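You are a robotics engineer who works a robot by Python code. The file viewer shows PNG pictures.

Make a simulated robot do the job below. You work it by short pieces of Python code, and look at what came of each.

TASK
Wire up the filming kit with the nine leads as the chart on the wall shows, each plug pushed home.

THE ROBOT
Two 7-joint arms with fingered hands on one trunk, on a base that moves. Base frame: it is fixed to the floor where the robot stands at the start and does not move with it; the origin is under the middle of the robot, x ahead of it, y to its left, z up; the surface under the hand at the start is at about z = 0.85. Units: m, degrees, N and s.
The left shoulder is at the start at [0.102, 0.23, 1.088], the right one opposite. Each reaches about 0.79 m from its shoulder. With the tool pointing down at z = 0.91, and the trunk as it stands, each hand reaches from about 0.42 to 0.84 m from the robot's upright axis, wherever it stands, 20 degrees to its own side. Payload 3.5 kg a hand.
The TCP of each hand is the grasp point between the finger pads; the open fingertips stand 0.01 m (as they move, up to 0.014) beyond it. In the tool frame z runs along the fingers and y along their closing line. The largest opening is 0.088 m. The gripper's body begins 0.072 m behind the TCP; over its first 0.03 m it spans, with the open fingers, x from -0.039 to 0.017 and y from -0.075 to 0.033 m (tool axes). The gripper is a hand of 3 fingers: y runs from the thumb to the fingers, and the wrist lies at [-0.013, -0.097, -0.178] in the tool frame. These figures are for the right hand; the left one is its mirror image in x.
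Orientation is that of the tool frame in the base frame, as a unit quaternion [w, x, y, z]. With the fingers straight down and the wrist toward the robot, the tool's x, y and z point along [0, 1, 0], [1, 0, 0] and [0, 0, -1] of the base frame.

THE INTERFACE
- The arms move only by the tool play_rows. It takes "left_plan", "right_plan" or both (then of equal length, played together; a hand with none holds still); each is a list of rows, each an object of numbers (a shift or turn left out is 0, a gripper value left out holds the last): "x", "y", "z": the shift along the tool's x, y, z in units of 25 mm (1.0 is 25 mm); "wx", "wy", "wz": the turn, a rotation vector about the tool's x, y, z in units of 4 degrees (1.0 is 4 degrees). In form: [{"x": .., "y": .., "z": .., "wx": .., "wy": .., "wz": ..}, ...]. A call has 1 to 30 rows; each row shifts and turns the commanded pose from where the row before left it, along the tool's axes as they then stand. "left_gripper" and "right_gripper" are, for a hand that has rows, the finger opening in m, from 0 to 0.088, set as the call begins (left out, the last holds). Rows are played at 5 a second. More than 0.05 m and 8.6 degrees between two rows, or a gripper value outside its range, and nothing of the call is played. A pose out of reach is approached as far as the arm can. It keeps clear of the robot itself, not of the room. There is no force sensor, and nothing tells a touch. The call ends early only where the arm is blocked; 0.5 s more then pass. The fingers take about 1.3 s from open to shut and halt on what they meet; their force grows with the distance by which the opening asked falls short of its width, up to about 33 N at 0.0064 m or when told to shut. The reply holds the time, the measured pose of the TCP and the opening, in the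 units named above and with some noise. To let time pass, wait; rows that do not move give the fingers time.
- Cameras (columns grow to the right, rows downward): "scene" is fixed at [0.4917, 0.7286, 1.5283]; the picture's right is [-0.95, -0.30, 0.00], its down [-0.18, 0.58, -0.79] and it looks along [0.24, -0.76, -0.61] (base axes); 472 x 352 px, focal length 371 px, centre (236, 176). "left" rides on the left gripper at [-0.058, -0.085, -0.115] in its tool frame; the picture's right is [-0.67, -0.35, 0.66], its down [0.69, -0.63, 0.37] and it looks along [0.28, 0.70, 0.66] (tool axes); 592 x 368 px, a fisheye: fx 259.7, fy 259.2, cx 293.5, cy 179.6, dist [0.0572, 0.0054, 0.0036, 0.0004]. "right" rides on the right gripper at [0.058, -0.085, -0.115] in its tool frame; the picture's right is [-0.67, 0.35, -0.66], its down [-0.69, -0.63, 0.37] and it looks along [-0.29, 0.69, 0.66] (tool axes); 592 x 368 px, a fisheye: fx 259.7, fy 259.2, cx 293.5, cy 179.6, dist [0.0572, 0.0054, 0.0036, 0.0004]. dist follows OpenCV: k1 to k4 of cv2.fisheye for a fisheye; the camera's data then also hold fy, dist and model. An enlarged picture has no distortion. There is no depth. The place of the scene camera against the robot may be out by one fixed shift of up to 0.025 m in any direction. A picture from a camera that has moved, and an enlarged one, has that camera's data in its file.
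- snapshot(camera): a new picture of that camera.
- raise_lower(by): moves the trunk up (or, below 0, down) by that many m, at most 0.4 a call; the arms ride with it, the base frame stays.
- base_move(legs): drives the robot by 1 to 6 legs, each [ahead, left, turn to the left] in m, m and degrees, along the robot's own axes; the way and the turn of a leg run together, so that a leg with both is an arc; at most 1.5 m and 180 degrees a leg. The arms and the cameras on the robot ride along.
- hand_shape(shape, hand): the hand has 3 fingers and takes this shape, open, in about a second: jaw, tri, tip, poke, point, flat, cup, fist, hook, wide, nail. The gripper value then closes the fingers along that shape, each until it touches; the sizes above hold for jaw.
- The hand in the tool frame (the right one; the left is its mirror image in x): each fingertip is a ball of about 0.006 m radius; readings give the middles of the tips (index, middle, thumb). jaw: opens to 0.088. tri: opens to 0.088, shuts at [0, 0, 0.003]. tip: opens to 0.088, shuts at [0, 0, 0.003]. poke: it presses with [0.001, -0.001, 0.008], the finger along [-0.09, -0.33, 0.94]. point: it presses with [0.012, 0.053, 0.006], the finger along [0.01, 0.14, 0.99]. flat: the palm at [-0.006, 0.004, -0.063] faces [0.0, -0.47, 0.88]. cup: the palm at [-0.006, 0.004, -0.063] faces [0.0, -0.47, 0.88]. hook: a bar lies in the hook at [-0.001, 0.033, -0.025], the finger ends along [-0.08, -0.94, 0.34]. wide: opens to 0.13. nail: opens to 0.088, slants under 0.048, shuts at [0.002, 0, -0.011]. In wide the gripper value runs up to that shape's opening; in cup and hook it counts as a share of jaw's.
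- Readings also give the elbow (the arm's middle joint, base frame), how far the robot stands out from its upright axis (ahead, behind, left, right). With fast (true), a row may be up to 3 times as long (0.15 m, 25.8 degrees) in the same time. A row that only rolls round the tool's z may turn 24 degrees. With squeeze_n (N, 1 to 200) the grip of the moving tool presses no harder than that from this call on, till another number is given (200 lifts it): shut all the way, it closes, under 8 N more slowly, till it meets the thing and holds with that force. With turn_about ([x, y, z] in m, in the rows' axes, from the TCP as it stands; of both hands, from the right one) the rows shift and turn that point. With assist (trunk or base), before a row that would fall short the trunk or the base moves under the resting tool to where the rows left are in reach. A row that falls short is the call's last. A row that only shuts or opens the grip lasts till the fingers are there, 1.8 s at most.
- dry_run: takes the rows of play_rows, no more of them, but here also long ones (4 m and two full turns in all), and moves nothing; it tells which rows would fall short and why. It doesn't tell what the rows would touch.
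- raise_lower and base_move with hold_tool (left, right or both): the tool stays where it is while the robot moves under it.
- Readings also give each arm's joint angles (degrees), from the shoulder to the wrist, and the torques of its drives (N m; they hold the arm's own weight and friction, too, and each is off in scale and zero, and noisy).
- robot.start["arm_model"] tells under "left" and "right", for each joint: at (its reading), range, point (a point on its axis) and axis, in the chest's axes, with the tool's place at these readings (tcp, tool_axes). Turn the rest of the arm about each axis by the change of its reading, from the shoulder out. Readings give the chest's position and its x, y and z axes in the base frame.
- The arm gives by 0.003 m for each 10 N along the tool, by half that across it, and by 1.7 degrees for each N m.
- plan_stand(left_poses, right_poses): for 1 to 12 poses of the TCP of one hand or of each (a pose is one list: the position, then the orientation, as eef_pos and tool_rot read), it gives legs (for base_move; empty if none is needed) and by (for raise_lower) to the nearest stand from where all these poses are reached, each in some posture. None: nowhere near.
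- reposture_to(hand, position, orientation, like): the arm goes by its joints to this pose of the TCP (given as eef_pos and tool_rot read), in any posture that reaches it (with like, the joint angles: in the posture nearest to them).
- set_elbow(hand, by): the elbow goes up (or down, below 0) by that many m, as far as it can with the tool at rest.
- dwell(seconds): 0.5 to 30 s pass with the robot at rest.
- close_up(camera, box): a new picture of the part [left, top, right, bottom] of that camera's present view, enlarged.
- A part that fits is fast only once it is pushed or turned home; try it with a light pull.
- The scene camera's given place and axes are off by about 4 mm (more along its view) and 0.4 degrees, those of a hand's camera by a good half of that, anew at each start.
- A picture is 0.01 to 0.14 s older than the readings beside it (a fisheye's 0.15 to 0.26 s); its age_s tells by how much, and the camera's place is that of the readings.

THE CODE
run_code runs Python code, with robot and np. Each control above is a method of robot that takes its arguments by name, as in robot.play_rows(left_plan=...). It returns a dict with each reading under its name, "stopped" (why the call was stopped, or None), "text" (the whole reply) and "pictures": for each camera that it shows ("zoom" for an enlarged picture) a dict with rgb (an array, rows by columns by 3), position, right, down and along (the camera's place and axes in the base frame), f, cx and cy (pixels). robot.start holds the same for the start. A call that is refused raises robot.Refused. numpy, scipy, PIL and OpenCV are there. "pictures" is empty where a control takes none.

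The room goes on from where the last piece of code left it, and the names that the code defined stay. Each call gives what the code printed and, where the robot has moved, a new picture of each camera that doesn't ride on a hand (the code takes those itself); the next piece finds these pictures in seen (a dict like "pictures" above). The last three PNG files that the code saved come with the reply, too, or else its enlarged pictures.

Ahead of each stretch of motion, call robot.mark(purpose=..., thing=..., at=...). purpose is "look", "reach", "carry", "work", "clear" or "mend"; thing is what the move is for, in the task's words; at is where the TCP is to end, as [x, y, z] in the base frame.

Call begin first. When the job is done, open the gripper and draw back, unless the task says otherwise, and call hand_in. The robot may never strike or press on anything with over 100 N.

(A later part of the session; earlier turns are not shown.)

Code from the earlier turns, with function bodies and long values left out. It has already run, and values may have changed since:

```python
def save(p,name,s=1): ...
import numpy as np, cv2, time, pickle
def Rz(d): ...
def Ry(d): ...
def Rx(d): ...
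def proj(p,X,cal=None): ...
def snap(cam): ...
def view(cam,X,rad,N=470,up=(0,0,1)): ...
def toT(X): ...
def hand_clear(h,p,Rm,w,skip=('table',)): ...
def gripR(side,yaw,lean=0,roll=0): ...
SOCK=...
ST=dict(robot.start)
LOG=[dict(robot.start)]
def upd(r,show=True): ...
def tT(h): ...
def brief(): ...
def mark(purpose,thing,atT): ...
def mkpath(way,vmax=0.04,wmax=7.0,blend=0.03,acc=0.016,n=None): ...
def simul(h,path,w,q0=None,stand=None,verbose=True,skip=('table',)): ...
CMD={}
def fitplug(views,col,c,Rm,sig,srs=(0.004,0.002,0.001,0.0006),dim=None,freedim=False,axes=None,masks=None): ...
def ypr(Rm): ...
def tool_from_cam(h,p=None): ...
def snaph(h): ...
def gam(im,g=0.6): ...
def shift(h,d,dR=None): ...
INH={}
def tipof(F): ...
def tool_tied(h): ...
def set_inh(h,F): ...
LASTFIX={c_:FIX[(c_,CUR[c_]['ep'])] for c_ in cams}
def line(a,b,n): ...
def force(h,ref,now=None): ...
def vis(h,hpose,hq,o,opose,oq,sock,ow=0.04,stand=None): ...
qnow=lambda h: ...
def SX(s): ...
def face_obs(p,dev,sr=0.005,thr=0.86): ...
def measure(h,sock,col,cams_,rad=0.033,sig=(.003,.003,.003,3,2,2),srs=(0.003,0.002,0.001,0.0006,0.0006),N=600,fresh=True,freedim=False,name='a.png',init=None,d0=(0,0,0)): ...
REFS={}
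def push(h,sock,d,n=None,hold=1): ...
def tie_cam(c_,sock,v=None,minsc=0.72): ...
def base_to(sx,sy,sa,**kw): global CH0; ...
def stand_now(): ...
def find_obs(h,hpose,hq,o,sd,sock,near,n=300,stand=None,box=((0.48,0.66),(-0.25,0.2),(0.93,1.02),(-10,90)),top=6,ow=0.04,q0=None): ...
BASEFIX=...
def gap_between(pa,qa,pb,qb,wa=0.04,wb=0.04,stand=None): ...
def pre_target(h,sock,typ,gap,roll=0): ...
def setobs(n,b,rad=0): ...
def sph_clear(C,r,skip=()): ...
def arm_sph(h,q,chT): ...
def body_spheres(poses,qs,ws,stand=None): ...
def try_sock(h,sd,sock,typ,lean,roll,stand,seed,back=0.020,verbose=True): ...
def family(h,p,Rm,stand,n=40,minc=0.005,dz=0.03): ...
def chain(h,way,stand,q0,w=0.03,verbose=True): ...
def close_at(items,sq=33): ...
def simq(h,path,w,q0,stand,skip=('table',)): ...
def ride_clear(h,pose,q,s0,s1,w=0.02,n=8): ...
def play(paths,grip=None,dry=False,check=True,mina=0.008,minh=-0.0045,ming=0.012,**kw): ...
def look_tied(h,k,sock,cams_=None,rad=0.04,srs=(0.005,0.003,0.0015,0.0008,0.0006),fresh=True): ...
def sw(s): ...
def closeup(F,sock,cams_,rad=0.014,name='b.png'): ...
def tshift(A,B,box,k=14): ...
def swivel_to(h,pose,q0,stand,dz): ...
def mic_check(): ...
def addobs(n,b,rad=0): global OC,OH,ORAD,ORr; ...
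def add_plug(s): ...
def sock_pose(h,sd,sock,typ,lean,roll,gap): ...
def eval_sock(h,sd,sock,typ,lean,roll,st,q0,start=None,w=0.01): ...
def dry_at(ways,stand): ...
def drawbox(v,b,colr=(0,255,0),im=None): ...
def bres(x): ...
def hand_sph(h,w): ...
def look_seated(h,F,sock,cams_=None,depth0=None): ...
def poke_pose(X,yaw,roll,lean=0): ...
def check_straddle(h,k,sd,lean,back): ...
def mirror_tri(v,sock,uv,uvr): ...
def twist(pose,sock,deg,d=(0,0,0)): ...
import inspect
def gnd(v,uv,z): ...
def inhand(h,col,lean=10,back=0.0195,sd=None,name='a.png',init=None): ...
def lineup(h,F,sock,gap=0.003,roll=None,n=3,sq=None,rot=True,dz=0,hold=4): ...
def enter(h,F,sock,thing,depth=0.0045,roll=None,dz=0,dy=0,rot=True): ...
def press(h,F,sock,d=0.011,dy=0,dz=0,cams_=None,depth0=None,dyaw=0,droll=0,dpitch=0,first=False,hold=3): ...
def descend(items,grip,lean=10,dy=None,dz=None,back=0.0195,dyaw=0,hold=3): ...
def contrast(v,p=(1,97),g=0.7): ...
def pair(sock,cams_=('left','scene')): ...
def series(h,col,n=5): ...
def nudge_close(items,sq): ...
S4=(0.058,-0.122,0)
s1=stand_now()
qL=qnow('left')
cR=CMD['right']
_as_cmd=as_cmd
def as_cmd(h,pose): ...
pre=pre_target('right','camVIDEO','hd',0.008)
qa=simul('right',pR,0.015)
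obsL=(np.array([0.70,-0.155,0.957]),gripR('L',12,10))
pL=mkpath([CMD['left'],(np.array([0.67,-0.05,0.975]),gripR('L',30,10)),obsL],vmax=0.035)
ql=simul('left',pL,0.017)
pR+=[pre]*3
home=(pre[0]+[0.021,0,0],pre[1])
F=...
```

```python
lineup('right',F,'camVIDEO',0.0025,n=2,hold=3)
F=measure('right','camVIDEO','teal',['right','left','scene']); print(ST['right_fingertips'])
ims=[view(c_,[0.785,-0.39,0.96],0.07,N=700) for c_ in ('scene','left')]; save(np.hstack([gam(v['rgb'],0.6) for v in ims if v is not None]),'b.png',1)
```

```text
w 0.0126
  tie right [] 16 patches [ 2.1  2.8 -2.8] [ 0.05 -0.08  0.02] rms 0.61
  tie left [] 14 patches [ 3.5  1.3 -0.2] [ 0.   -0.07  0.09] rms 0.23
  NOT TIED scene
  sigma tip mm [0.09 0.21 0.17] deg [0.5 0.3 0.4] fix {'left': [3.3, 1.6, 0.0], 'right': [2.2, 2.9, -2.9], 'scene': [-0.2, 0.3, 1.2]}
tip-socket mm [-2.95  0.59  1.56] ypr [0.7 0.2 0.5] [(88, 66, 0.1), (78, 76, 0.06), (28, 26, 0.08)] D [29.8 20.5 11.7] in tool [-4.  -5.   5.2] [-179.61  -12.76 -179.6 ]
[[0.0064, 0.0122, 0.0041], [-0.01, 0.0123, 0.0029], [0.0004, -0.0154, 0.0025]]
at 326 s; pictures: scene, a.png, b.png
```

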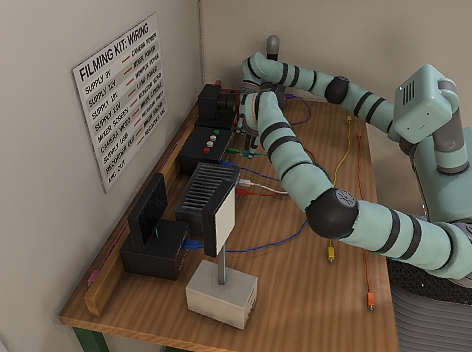

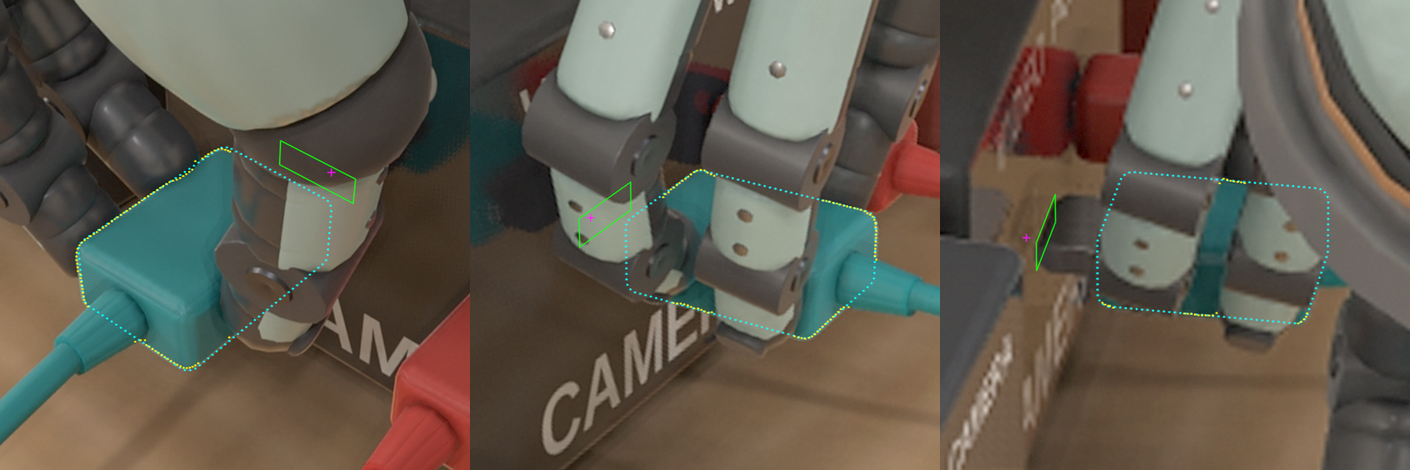

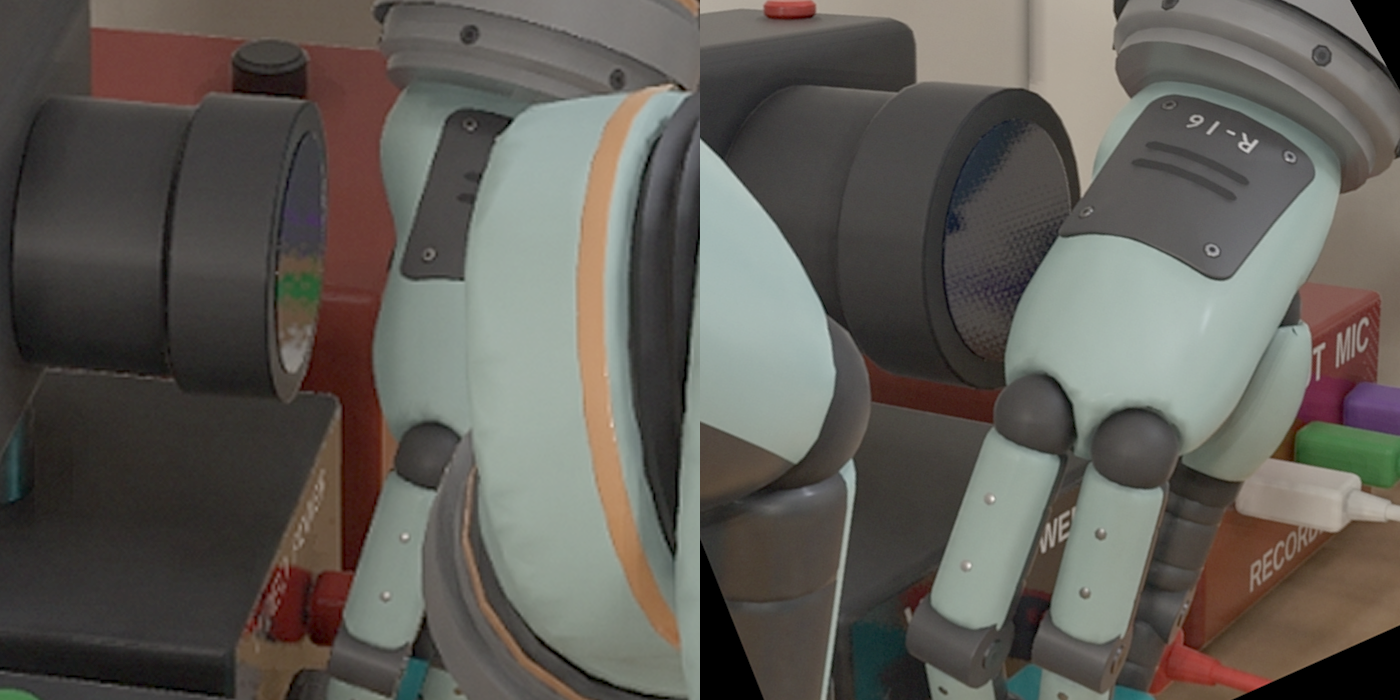

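```python
def rect_sock(v,sock,im,w=0.0145,hh=0.0052,col=(255,0,255)):
    Rs=Rz(SOCK[sock][2]); P=SX(sock)+np.array([[0,w/2,hh/2],[0,-w/2,hh/2],[0,-w/2,-hh/2],[0,w/2,-hh/2]])@Rs.T
    for u in proj(v,P): cv2.circle(im,(int(round(u[0])),int(round(u[1]))),2,col,-1)
    return im
ims=[]
for c_,rad in (('scene',0.022),('left',0.05),('right',0.05)):
    v=view(c_,SX('camVIDEO')-[0.002,0,0],rad,N=700); ims.append(rect_sock(v,'camVIDEO',contrast(v,(1,90),0.7).copy()))
save(np.hstack(ims[:2]),'a.png',1); save(ims[2],'b.png',1.2); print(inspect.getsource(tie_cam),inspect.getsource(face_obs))
```

```text
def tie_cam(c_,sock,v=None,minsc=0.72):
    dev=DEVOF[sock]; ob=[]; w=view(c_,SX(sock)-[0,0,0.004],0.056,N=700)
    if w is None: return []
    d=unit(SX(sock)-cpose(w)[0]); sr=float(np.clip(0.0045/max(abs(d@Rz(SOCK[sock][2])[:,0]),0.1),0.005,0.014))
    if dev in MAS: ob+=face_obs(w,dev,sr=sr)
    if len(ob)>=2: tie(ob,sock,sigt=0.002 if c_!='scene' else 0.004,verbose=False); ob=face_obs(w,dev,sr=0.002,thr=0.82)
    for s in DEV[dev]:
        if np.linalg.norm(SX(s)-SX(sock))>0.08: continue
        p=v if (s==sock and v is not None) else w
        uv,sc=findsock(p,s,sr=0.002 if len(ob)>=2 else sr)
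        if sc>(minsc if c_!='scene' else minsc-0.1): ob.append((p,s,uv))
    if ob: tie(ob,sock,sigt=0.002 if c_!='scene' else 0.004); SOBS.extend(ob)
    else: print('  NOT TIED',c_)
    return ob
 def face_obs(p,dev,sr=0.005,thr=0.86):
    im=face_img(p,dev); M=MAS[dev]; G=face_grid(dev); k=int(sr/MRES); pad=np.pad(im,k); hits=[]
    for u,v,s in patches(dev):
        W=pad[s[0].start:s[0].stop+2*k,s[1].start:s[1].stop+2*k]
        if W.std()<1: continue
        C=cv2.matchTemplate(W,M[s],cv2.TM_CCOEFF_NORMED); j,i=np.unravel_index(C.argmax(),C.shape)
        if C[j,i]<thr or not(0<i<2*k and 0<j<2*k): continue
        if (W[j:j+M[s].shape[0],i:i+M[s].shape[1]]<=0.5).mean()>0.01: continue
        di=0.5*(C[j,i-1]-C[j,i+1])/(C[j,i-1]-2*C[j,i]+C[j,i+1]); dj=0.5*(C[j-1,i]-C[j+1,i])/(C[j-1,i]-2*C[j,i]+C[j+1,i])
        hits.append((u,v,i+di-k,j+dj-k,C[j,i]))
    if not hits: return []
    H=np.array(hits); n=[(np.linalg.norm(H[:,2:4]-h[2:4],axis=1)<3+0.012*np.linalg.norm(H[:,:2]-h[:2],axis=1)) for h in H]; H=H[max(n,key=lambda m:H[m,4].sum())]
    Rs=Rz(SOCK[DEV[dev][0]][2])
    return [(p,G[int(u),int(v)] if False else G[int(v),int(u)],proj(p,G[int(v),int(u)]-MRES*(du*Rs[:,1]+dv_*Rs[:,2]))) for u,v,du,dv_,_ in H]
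at 326 s; pictures: a.png, b.png
```

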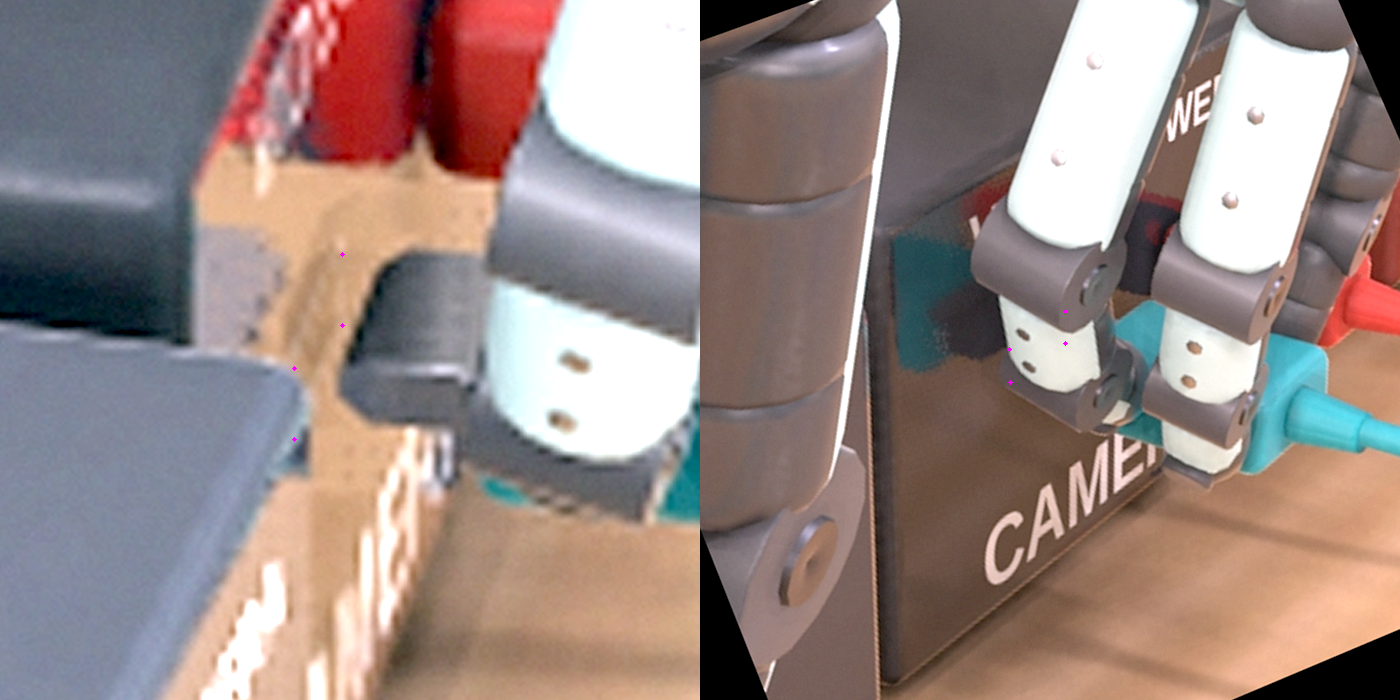

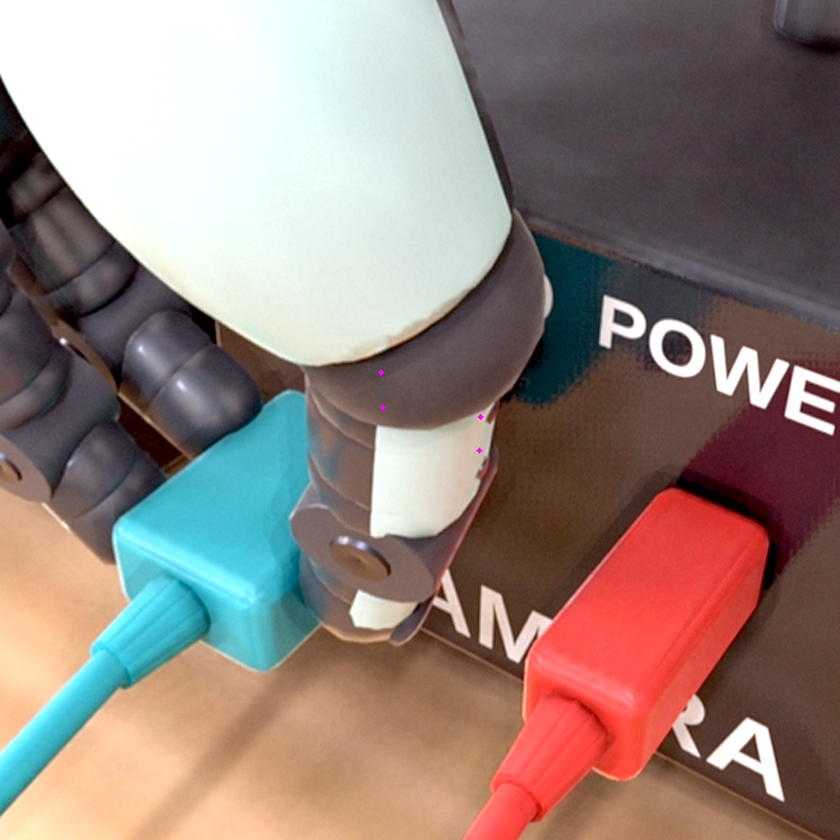

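```python
print(CMD['right'][0],pre[0],[np.round(toT(l['right_eef_pos']),4) for l in LOG[-2:]],tool_from_cam('right')[0],tool_tied('right')[0])
F2=measure('right','camVIDEO','teal',['right','left'],name='c.png',fresh=True)
v=F2['V']['right']; Rs=Rz(0); c=SX('camPOWER')-[0.0151,0,0]; v2=view('right',c,0.03,N=600); H=fitplug([v2],'red',c,Rs,[.001,.002,.002,8,1.5,1.5],srs=(0.002,0.001,0.0006)); print('red',((H['c']-c)*1000).round(2),ypr(H['R']),H['info'])
```

```text
[ 0.7617 -0.3666  0.8973] [ 0.7576 -0.3698  0.8955] [array([ 0.7596, -0.3705,  0.8938]), array([ 0.7631, -0.368 ,  0.8987])] [ 0.762  -0.3681  0.8975] [ 0.7643 -0.3651  0.8949]
  tie right [] 17 patches [ 2.1  2.8 -2.8] [ 0.06 -0.08  0.02] rms 0.52
  tie left [] 15 patches [ 3.5  1.4 -0.2] [ 0.01 -0.08  0.07] rms 0.23
  sigma tip mm [0.08 0.21 0.16] deg [0.5 0.3 0.4] fix {'left': [3.4, 1.5, -0.1], 'right': [2.1, 2.8, -2.8]}
tip-socket mm [-2.93  0.64  1.44] ypr [0.53 0.24 0.43] [(92, 68, 0.11), (78, 76, 0.06)] D [29.8 20.5 11.7] in tool [-4.  -4.9  5.4] [-179.44  -12.8  -179.7 ]
red [-0.37 -0.3  -0.19] [ 1.52 -1.76  0.3 ] [(183, 178, 0.03)]
at 326 s; pictures: c.png
```

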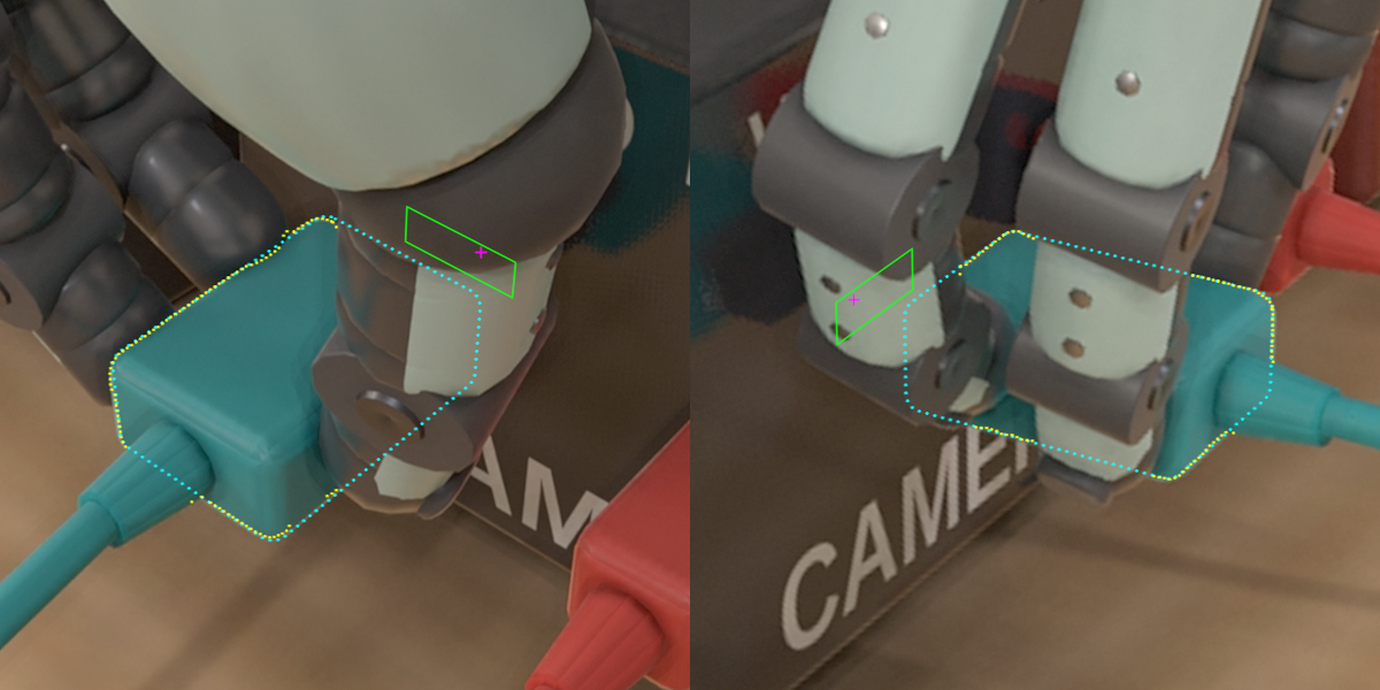

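```python
F=F2; set_inh('right',F); REFS['right']=LOG[-1]
def aim(h,F,sock,gap,dy=0,dz=0,yaw=0,pitch=0,roll=0):
    tp,tR=tool_tied(h); Rs=Rz(SOCK[sock][2]); Rp=Rs@Rz(yaw)@Ry(pitch)@Rx(roll); dR=Rp@F['R'].T
    tip=tipof(F); tg=SX(sock)+Rs@[-gap,dy,dz]; d=tg+dR@(tp-tip)-tp
    return CMD[h][0]+d,dR@CMD[h][1]
t=aim('right',F,'camVIDEO',0.0012,dy=0.0001,dz=0.0003,yaw=0.3,pitch=-0.7,roll=0.2); mark('work','teal lead, right plug',t[0]+[0.01,0,0])
play({'right':[t]*4},check=False); F=measure('right','camVIDEO','teal',['right','left'])
snap('scene'); v=view('scene',SX('camVIDEO')-[0.002,0,0],0.022,N=700); save(rect_sock(v,'camVIDEO',contrast(v,(1,90),0.7).copy()),'b.png',1)
```

```text
tie right [] 14 patches [-0.8  2.2 -1.9] [ 0.05 -0.01 -0.  ] rms 0.16
  tie left [] 14 patches [ 3.   1.6 -0. ] [ 0.01 -0.08  0.08] rms 0.25
  sigma tip mm [0.09 0.19 0.17] deg [0.5 0.3 0.4] fix {'left': [2.9, 1.7, 0.1], 'right': [-0.9, 2.2, -1.8]}
tip-socket mm [-0.86  0.27 -0.26] ypr [ 0.06 -0.62  0.1 ] [(88, 71, 0.09), (74, 71, 0.08)] D [29.8 20.5 11.7] in tool [-4.  -4.9  5.4] [-179.58  -12.84 -179.73]
at 327 s; pictures: scene, a.png, b.png
```

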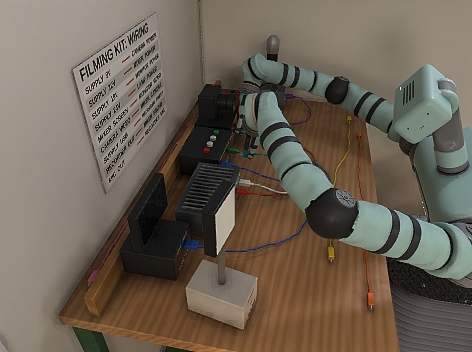

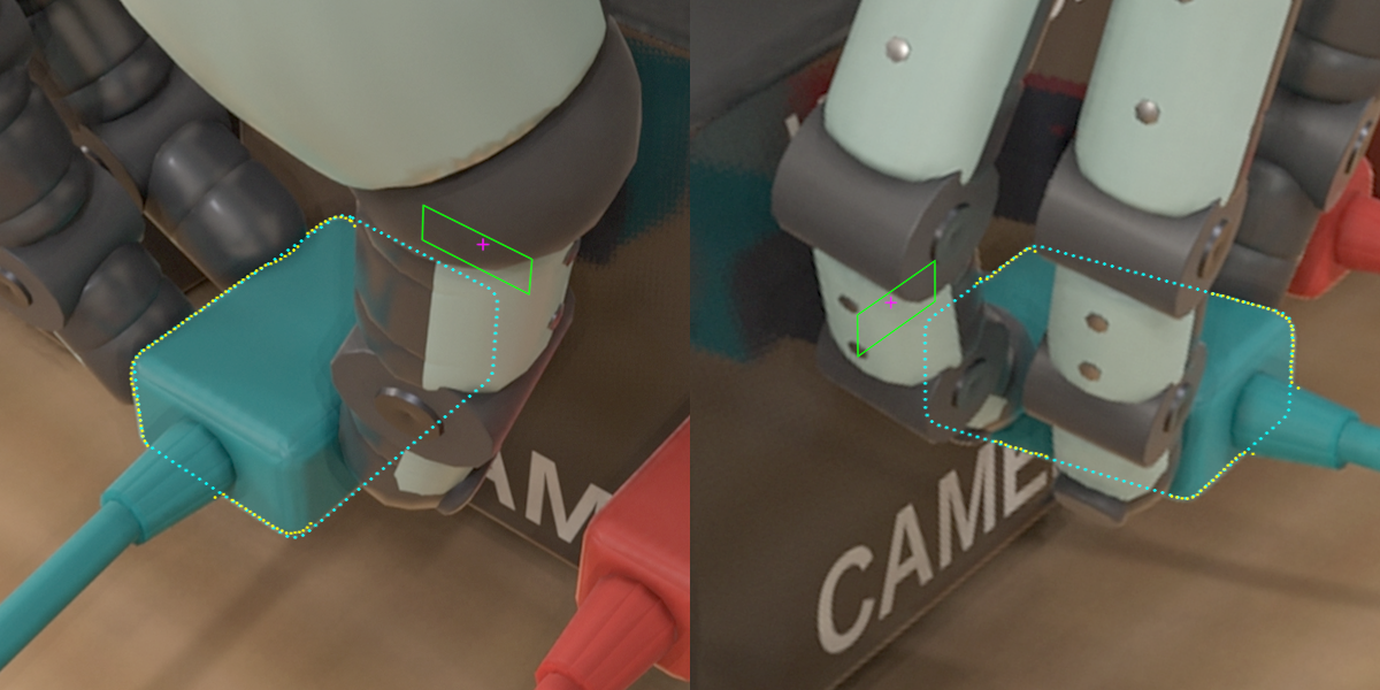

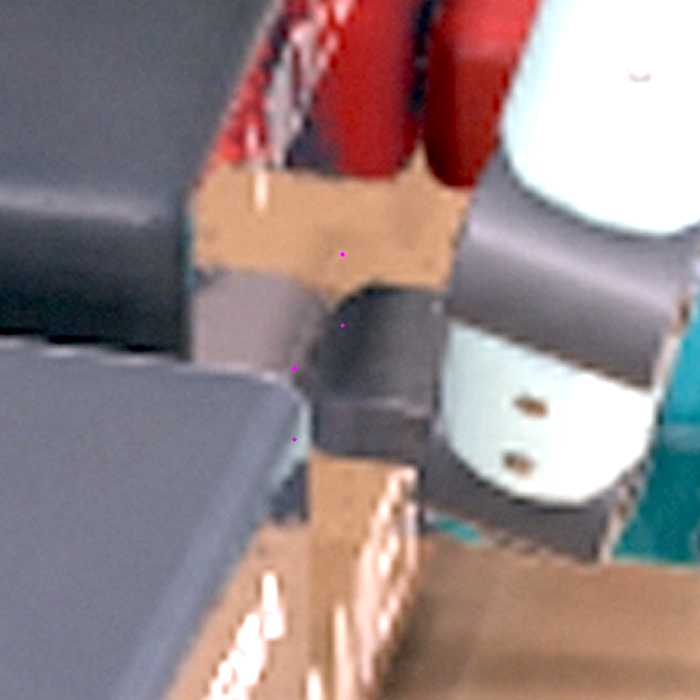

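```python
t=shift('right',[0.0055,-0.0002,0.0003]); play({'right':line(CMD['right'],t,3)+[t]*3},check=False); print(force('right',REFS['right']))
set_inh('right',F) if False else None
F=measure('right','camVIDEO','teal',['right','left'])
snap('scene'); v=view('scene',[0.785,-0.39,0.94],0.08,N=700); save(gam(v['rgb'],0.6),'b.png',1)
```

```text
[ 3.7 -1.8  1.6]
  tie right [] 14 patches [ 0.3  2.1 -2.5] [ 0.04 -0.05 -0.03] rms 0.22
  tie left [] 11 patches [2.5 2.2 0.3] [-0.   -0.05  0.11] rms 0.18
  sigma tip mm [0.1  0.25 0.2 ] deg [0.6 0.3 0.5] fix {'left': [2.1, 2.8, 0.8], 'right': [0.3, 2.0, -2.5]}
tip-socket mm [ 1.82  0.51 -0.02] ypr [-2.94  0.18  0.77] [(97, 78, 0.08), (74, 69, 0.07)] D [29.8 20.5 11.7] in tool [-3.2 -4.5  5.3] [-176.32  -13.63 -179.86]
at 328 s; pictures: scene, a.png, b.png
```

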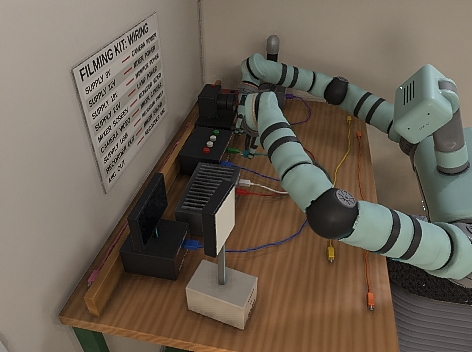

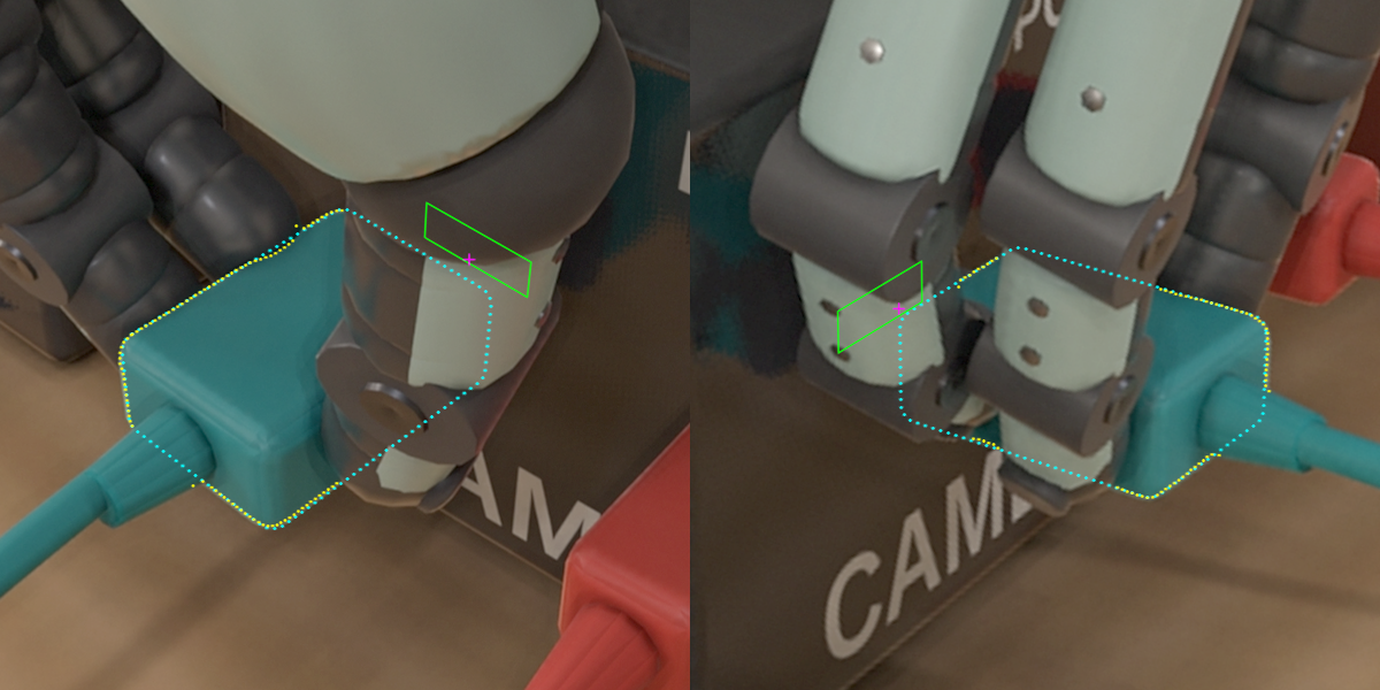

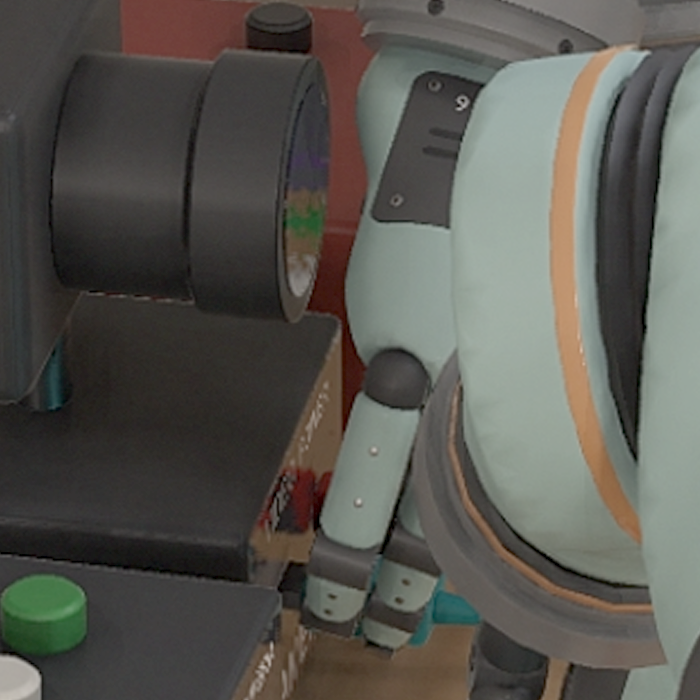

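```python
tp,tR=tool_tied('right'); print(hand_clear('right',tp+[0.009,-0.001,0],tR,0.013,('table','camB')))
G=press('right',F,'camVIDEO',0.005,dy=-0.0012,dz=0.0,dyaw=1.0,cams_=['right','left'],first=True); print(ST['right_fingertips'])
```

```text
(0.0019, 'camL', 22)
force [7.  0.3 1.1] w 0.0122
  tie right [] 15 patches [ 0.4  2.3 -2.4] [ 0.06 -0.04 -0.02] rms 0.2
  tie left [] 13 patches [ 0.8  1.  -1. ] [ 0.   -0.02  0.04] rms 0.26
tip-socket mm [ 4.2  -0.03 -0.11] ypr [0.46 1.49 0.46] [(95, 70, 0.08), (82, 80, 0.06)] D [29.8 20.5 11.7] in tool [-0.6 -4.9  5.2] [-178.68  -14.79 -179.68]
[[0.0081, 0.0124, 0.0039], [-0.0088, 0.0119, 0.0034], [0.0031, -0.0164, 0.003]]
at 330 s; pictures: scene, a.png
```

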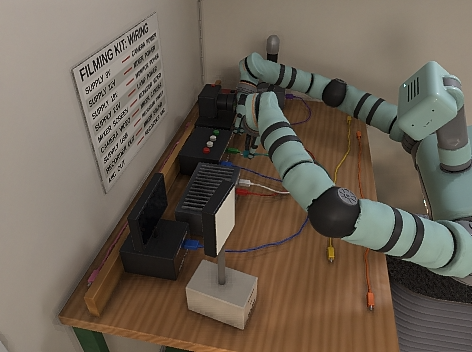

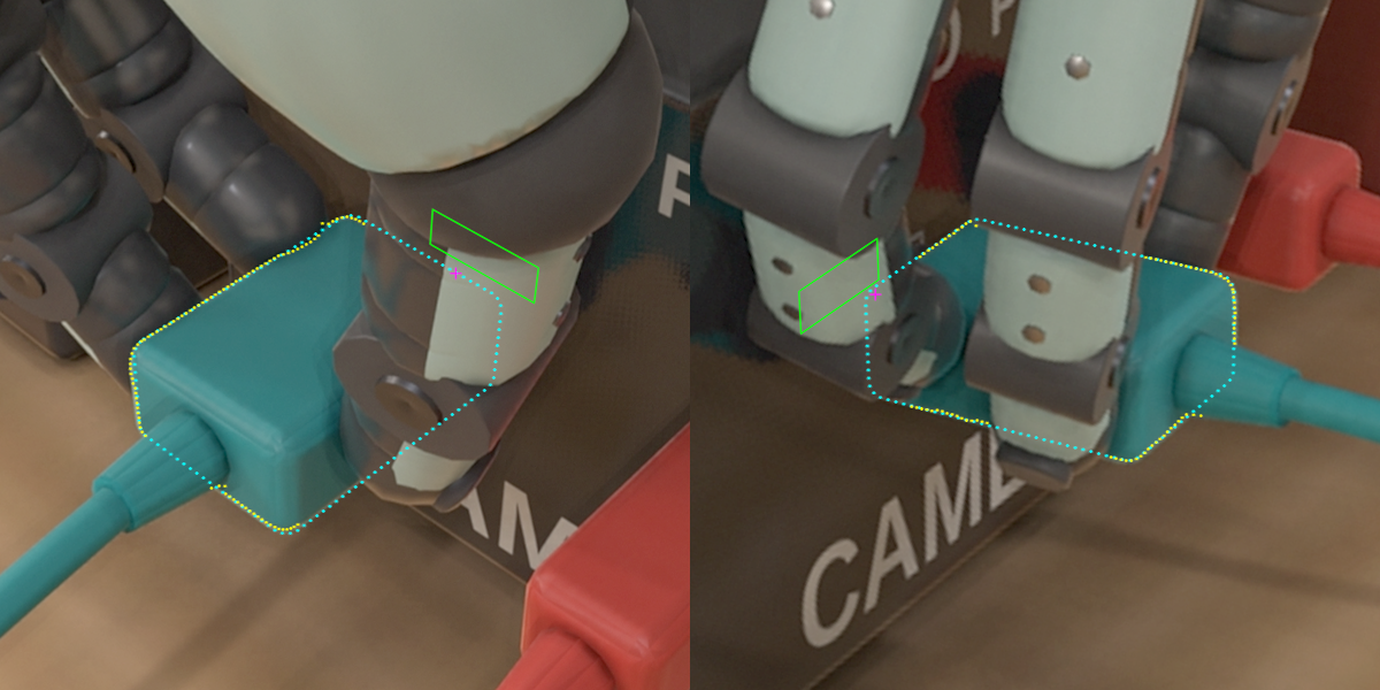

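```python
def press(h,F,sock,d=0.011,dy=0,dz=0,cams_=None,depth0=None,dyaw=0,droll=0,dpitch=0,first=False,hold=3,sq=None):
    set_inh(h,F); Rs=Rz(SOCK[sock][2]); a=CMD[h]; dR=Rs@Rz(dyaw)@Ry(dpitch)@Rx(droll)@Rs.T; pv=a[0]+a[1]@INH[h][0]
    b=(pv+dR@(a[0]-pv)+Rs@[d,dy,dz],dR@a[1]); n=max(2,int(np.linalg.norm([d,dy,dz])/0.002+0.5))
    if first: m=(b[0]-Rs[:,0]*d*0.8,b[1]); pth=line(a,m,2)+line(m,b,n)
    else: pth=line(a,b,n)
    r=play({h:pth+[b]*hold},None if sq is None else {h:0.0},check=False,**({} if sq is None else dict(squeeze_n=sq))); print('force',force(h,REFS[h]),'w',ST[h+'_width'],ST[h+'_fingertips'])
    return look_seated(h,F,sock,cams_,depth0)
G=press('right',G,'camVIDEO',0.0065,dz=-0.0007,dpitch=-2.5,cams_=['right','left'],first=True,sq=24)
snap('scene'); v=view('scene',[0.785,-0.39,0.94],0.08,N=700); v2=view('scene',SX('camVIDEO')-[0.002,0,0],0.022,N=700); save(np.hstack([gam(v['rgb'],0.6),contrast(v2,(1,90))]),'b.png',1)
```

```text
force [13.1 -1.   1.3] w 0.0127 [[0.003, 0.0124, 0.0036], [-0.0079, 0.0116, 0.0023], [0.002, -0.0151, 0.0019]]
  tie right [] 16 patches [ 1.3  3.1 -1.6] [ 0.09 -0.07 -0.02] rms 0.21
  tie left [] 13 patches [ 0.4  1.9 -0.6] [-0.01  0.    0.06] rms 0.24
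tip-socket mm [ 8.25 -0.51 -0.31] ypr [-3.94  2.3   0.68] [(106, 96, 0.13), (81, 74, 0.12)] D [29.8 20.5 11.7] in tool [ 0.4 -3.6  4.2] [-174.1   -18.    179.36]
at 332 s; pictures: scene, a.png, b.png
```

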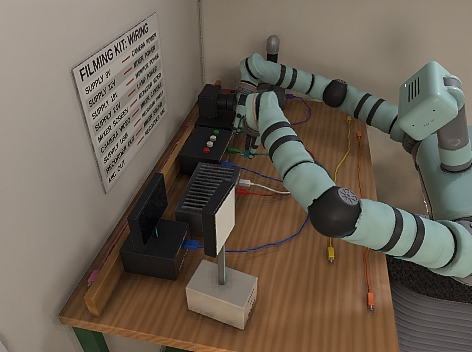

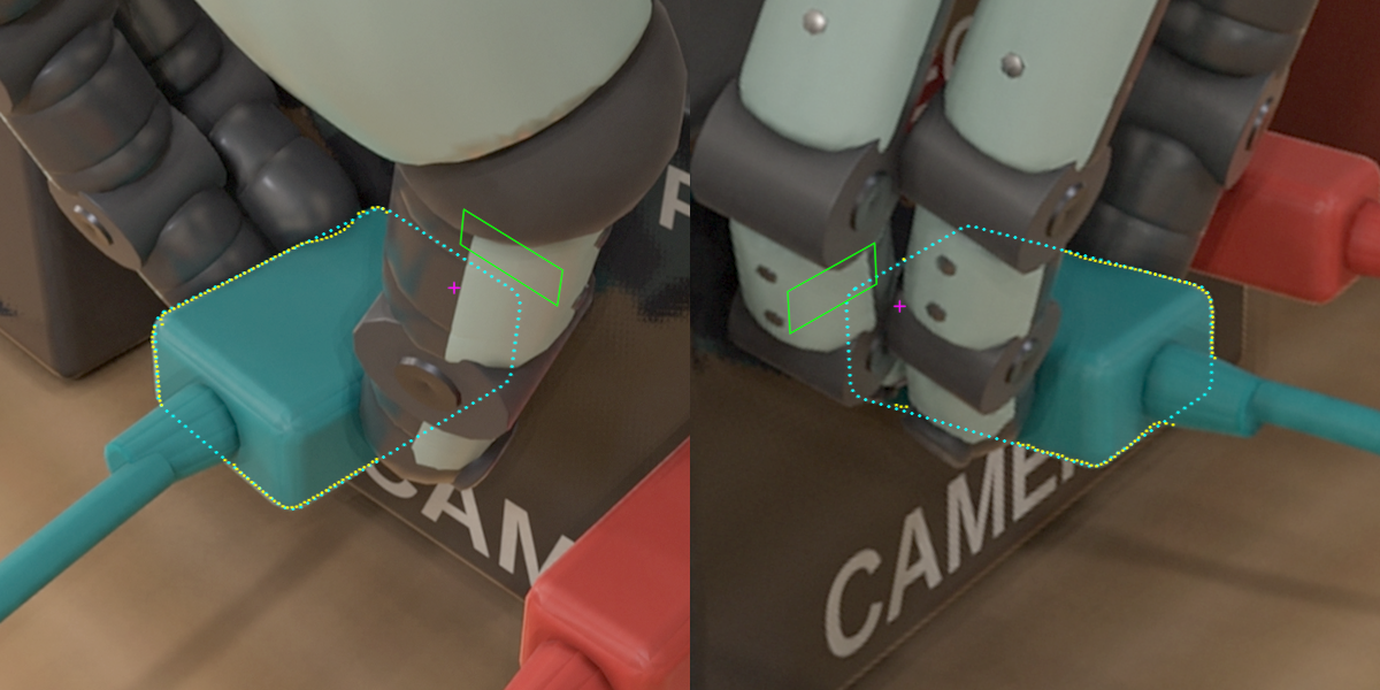

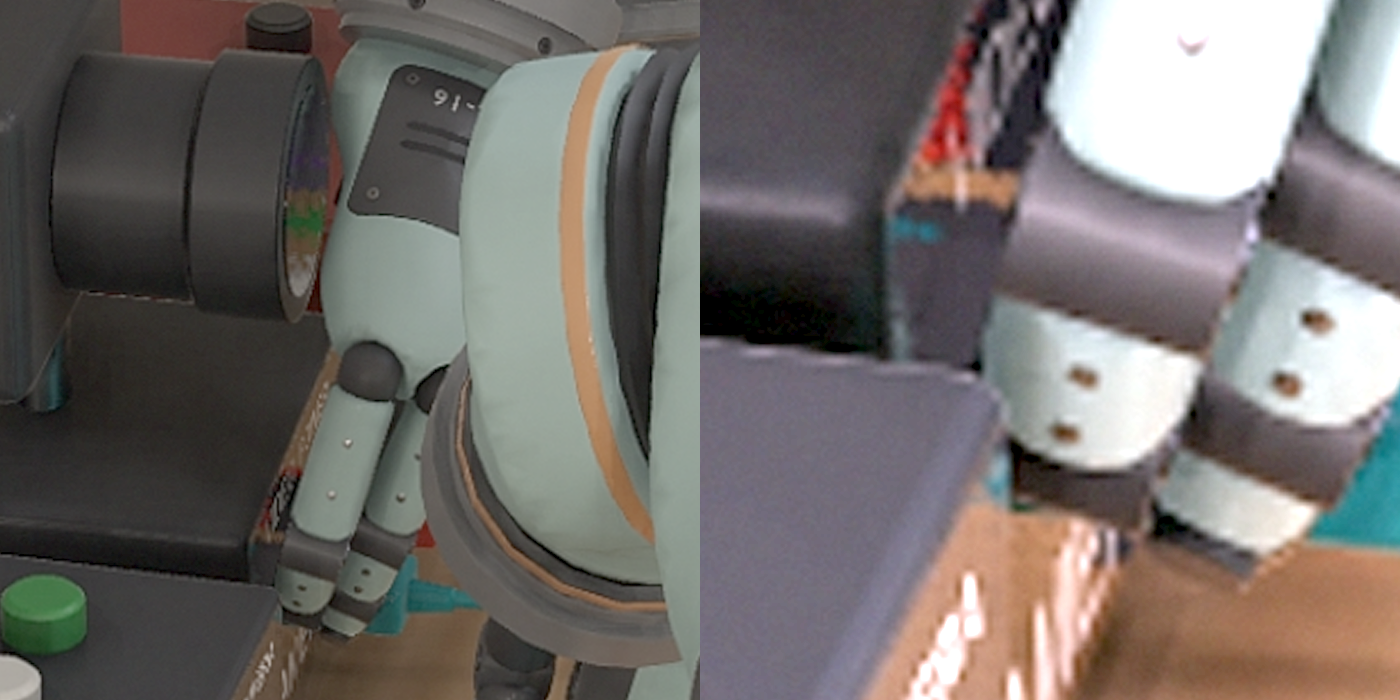

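```python
upd(robot.dwell(seconds=0.5)); print(force('right',REFS['right']),ST['right_fingertips'])
set_inh('right',G); G=look_seated('right',G,'camVIDEO',['right','left'],depth0=0.0085)
```

```text
[13.1 -0.4  1.5] [[0.003, 0.0124, 0.0036], [-0.0079, 0.0116, 0.0023], [0.0003, -0.0148, 0.0025]]
  tie right [] 16 patches [ 1.2  2.7 -1.4] [ 0.08 -0.08 -0.05] rms 0.27
  tie left [] 13 patches [ 0.4  1.6 -0.4] [-0.01 -0.    0.05] rms 0.23
tip-socket mm [ 9.08 -0.1  -0.49] ypr [-0.61  2.72  0.05] [(110, 100, 0.11), (79, 64, 0.14)] D [29.8 20.5 11.7] in tool [-0.3 -4.   4.4] [-177.68  -18.48  179.7 ]
at 332 s; pictures: scene, a.png
```

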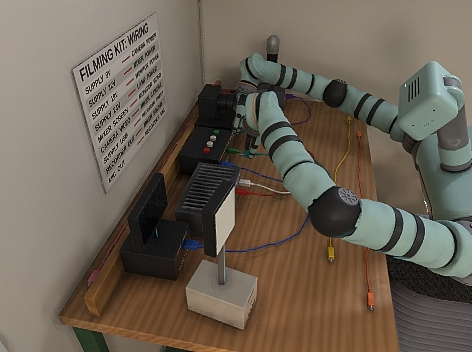

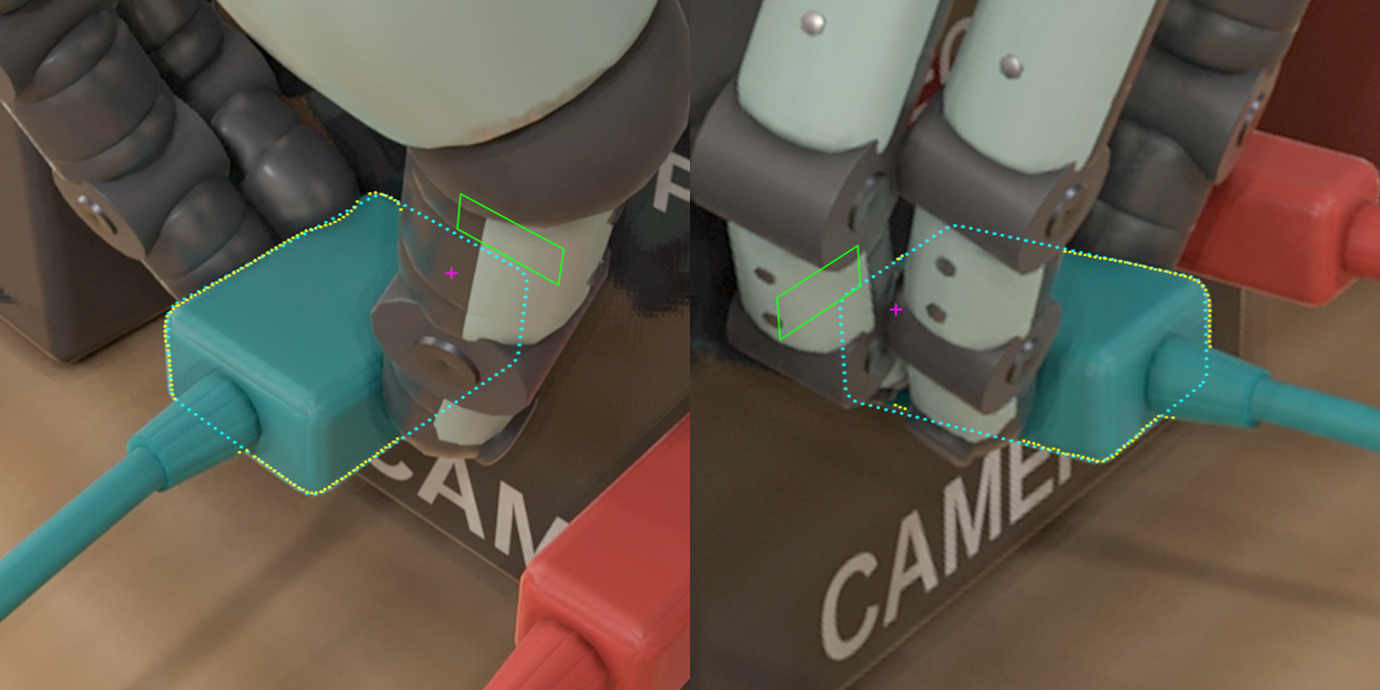

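```python
push('right','camVIDEO',-0.008,n=3,hold=3)
G=look_seated('right',G,'camVIDEO',['right','left'],depth0=0.0089)
```

```text
force [-6.9  0.6 -0.5] err [ 2.6  0.3 -2.8]
  tie right [] 17 patches [ 0.5  3.4 -2.3] [ 0.06 -0.04 -0.02] rms 0.15
  tie left [] 11 patches [ 0.9  2.  -0.6] [ 0.02 -0.01  0.06] rms 0.29
tip-socket mm [ 8.18  0.44 -0.19] ypr [ 4.74  0.65 -2.55] [(117, 103, 0.15), (73, 64, 0.1)] D [29.8 20.5 11.7] in tool [-3.8 -5.2  4. ] [176.23 -16.49 178.65]
at 334 s; pictures: scene, a.png
```

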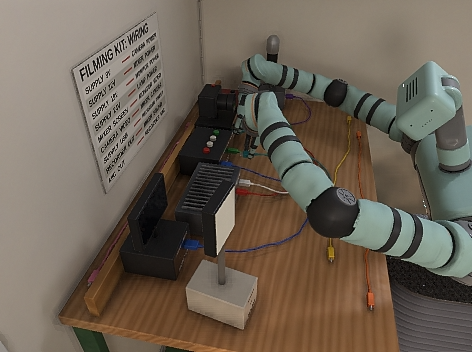

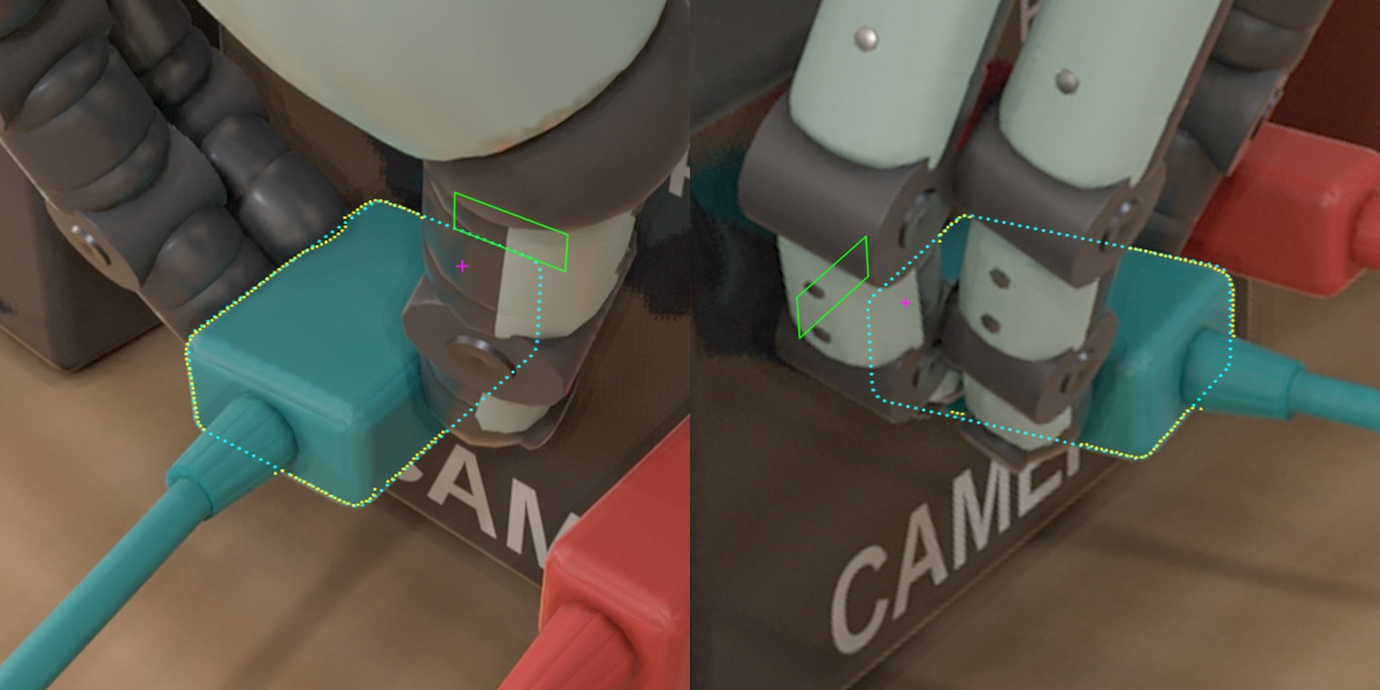

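```python
G=press('right',G,'camVIDEO',0.007,dy=0.0005,cams_=['right','left'],depth0=0.0088,sq=17,hold=4)
```

```text
force [7.4 1.  0.4] w 0.0122 [[0.0067, 0.0125, 0.0041], [-0.0099, 0.0115, 0.0032], [0.0008, -0.0162, 0.003]]
  tie right [] 17 patches [-0.   2.7 -2.6] [ 0.09 -0.03 -0.04] rms 0.18
  tie left [] 11 patches [ 1.7  0.8 -0.8] [ 0.03 -0.07  0.05] rms 0.28
tip-socket mm [ 8.24 -0.09 -0.07] ypr [-0.85  0.58 -1.51] [(117, 109, 0.15), (87, 84, 0.09)] D [29.8 20.5 11.7] in tool [ 0.6 -4.8  4.4] [-177.63  -16.44  178.07]
at 336 s; pictures: scene, a.png
```

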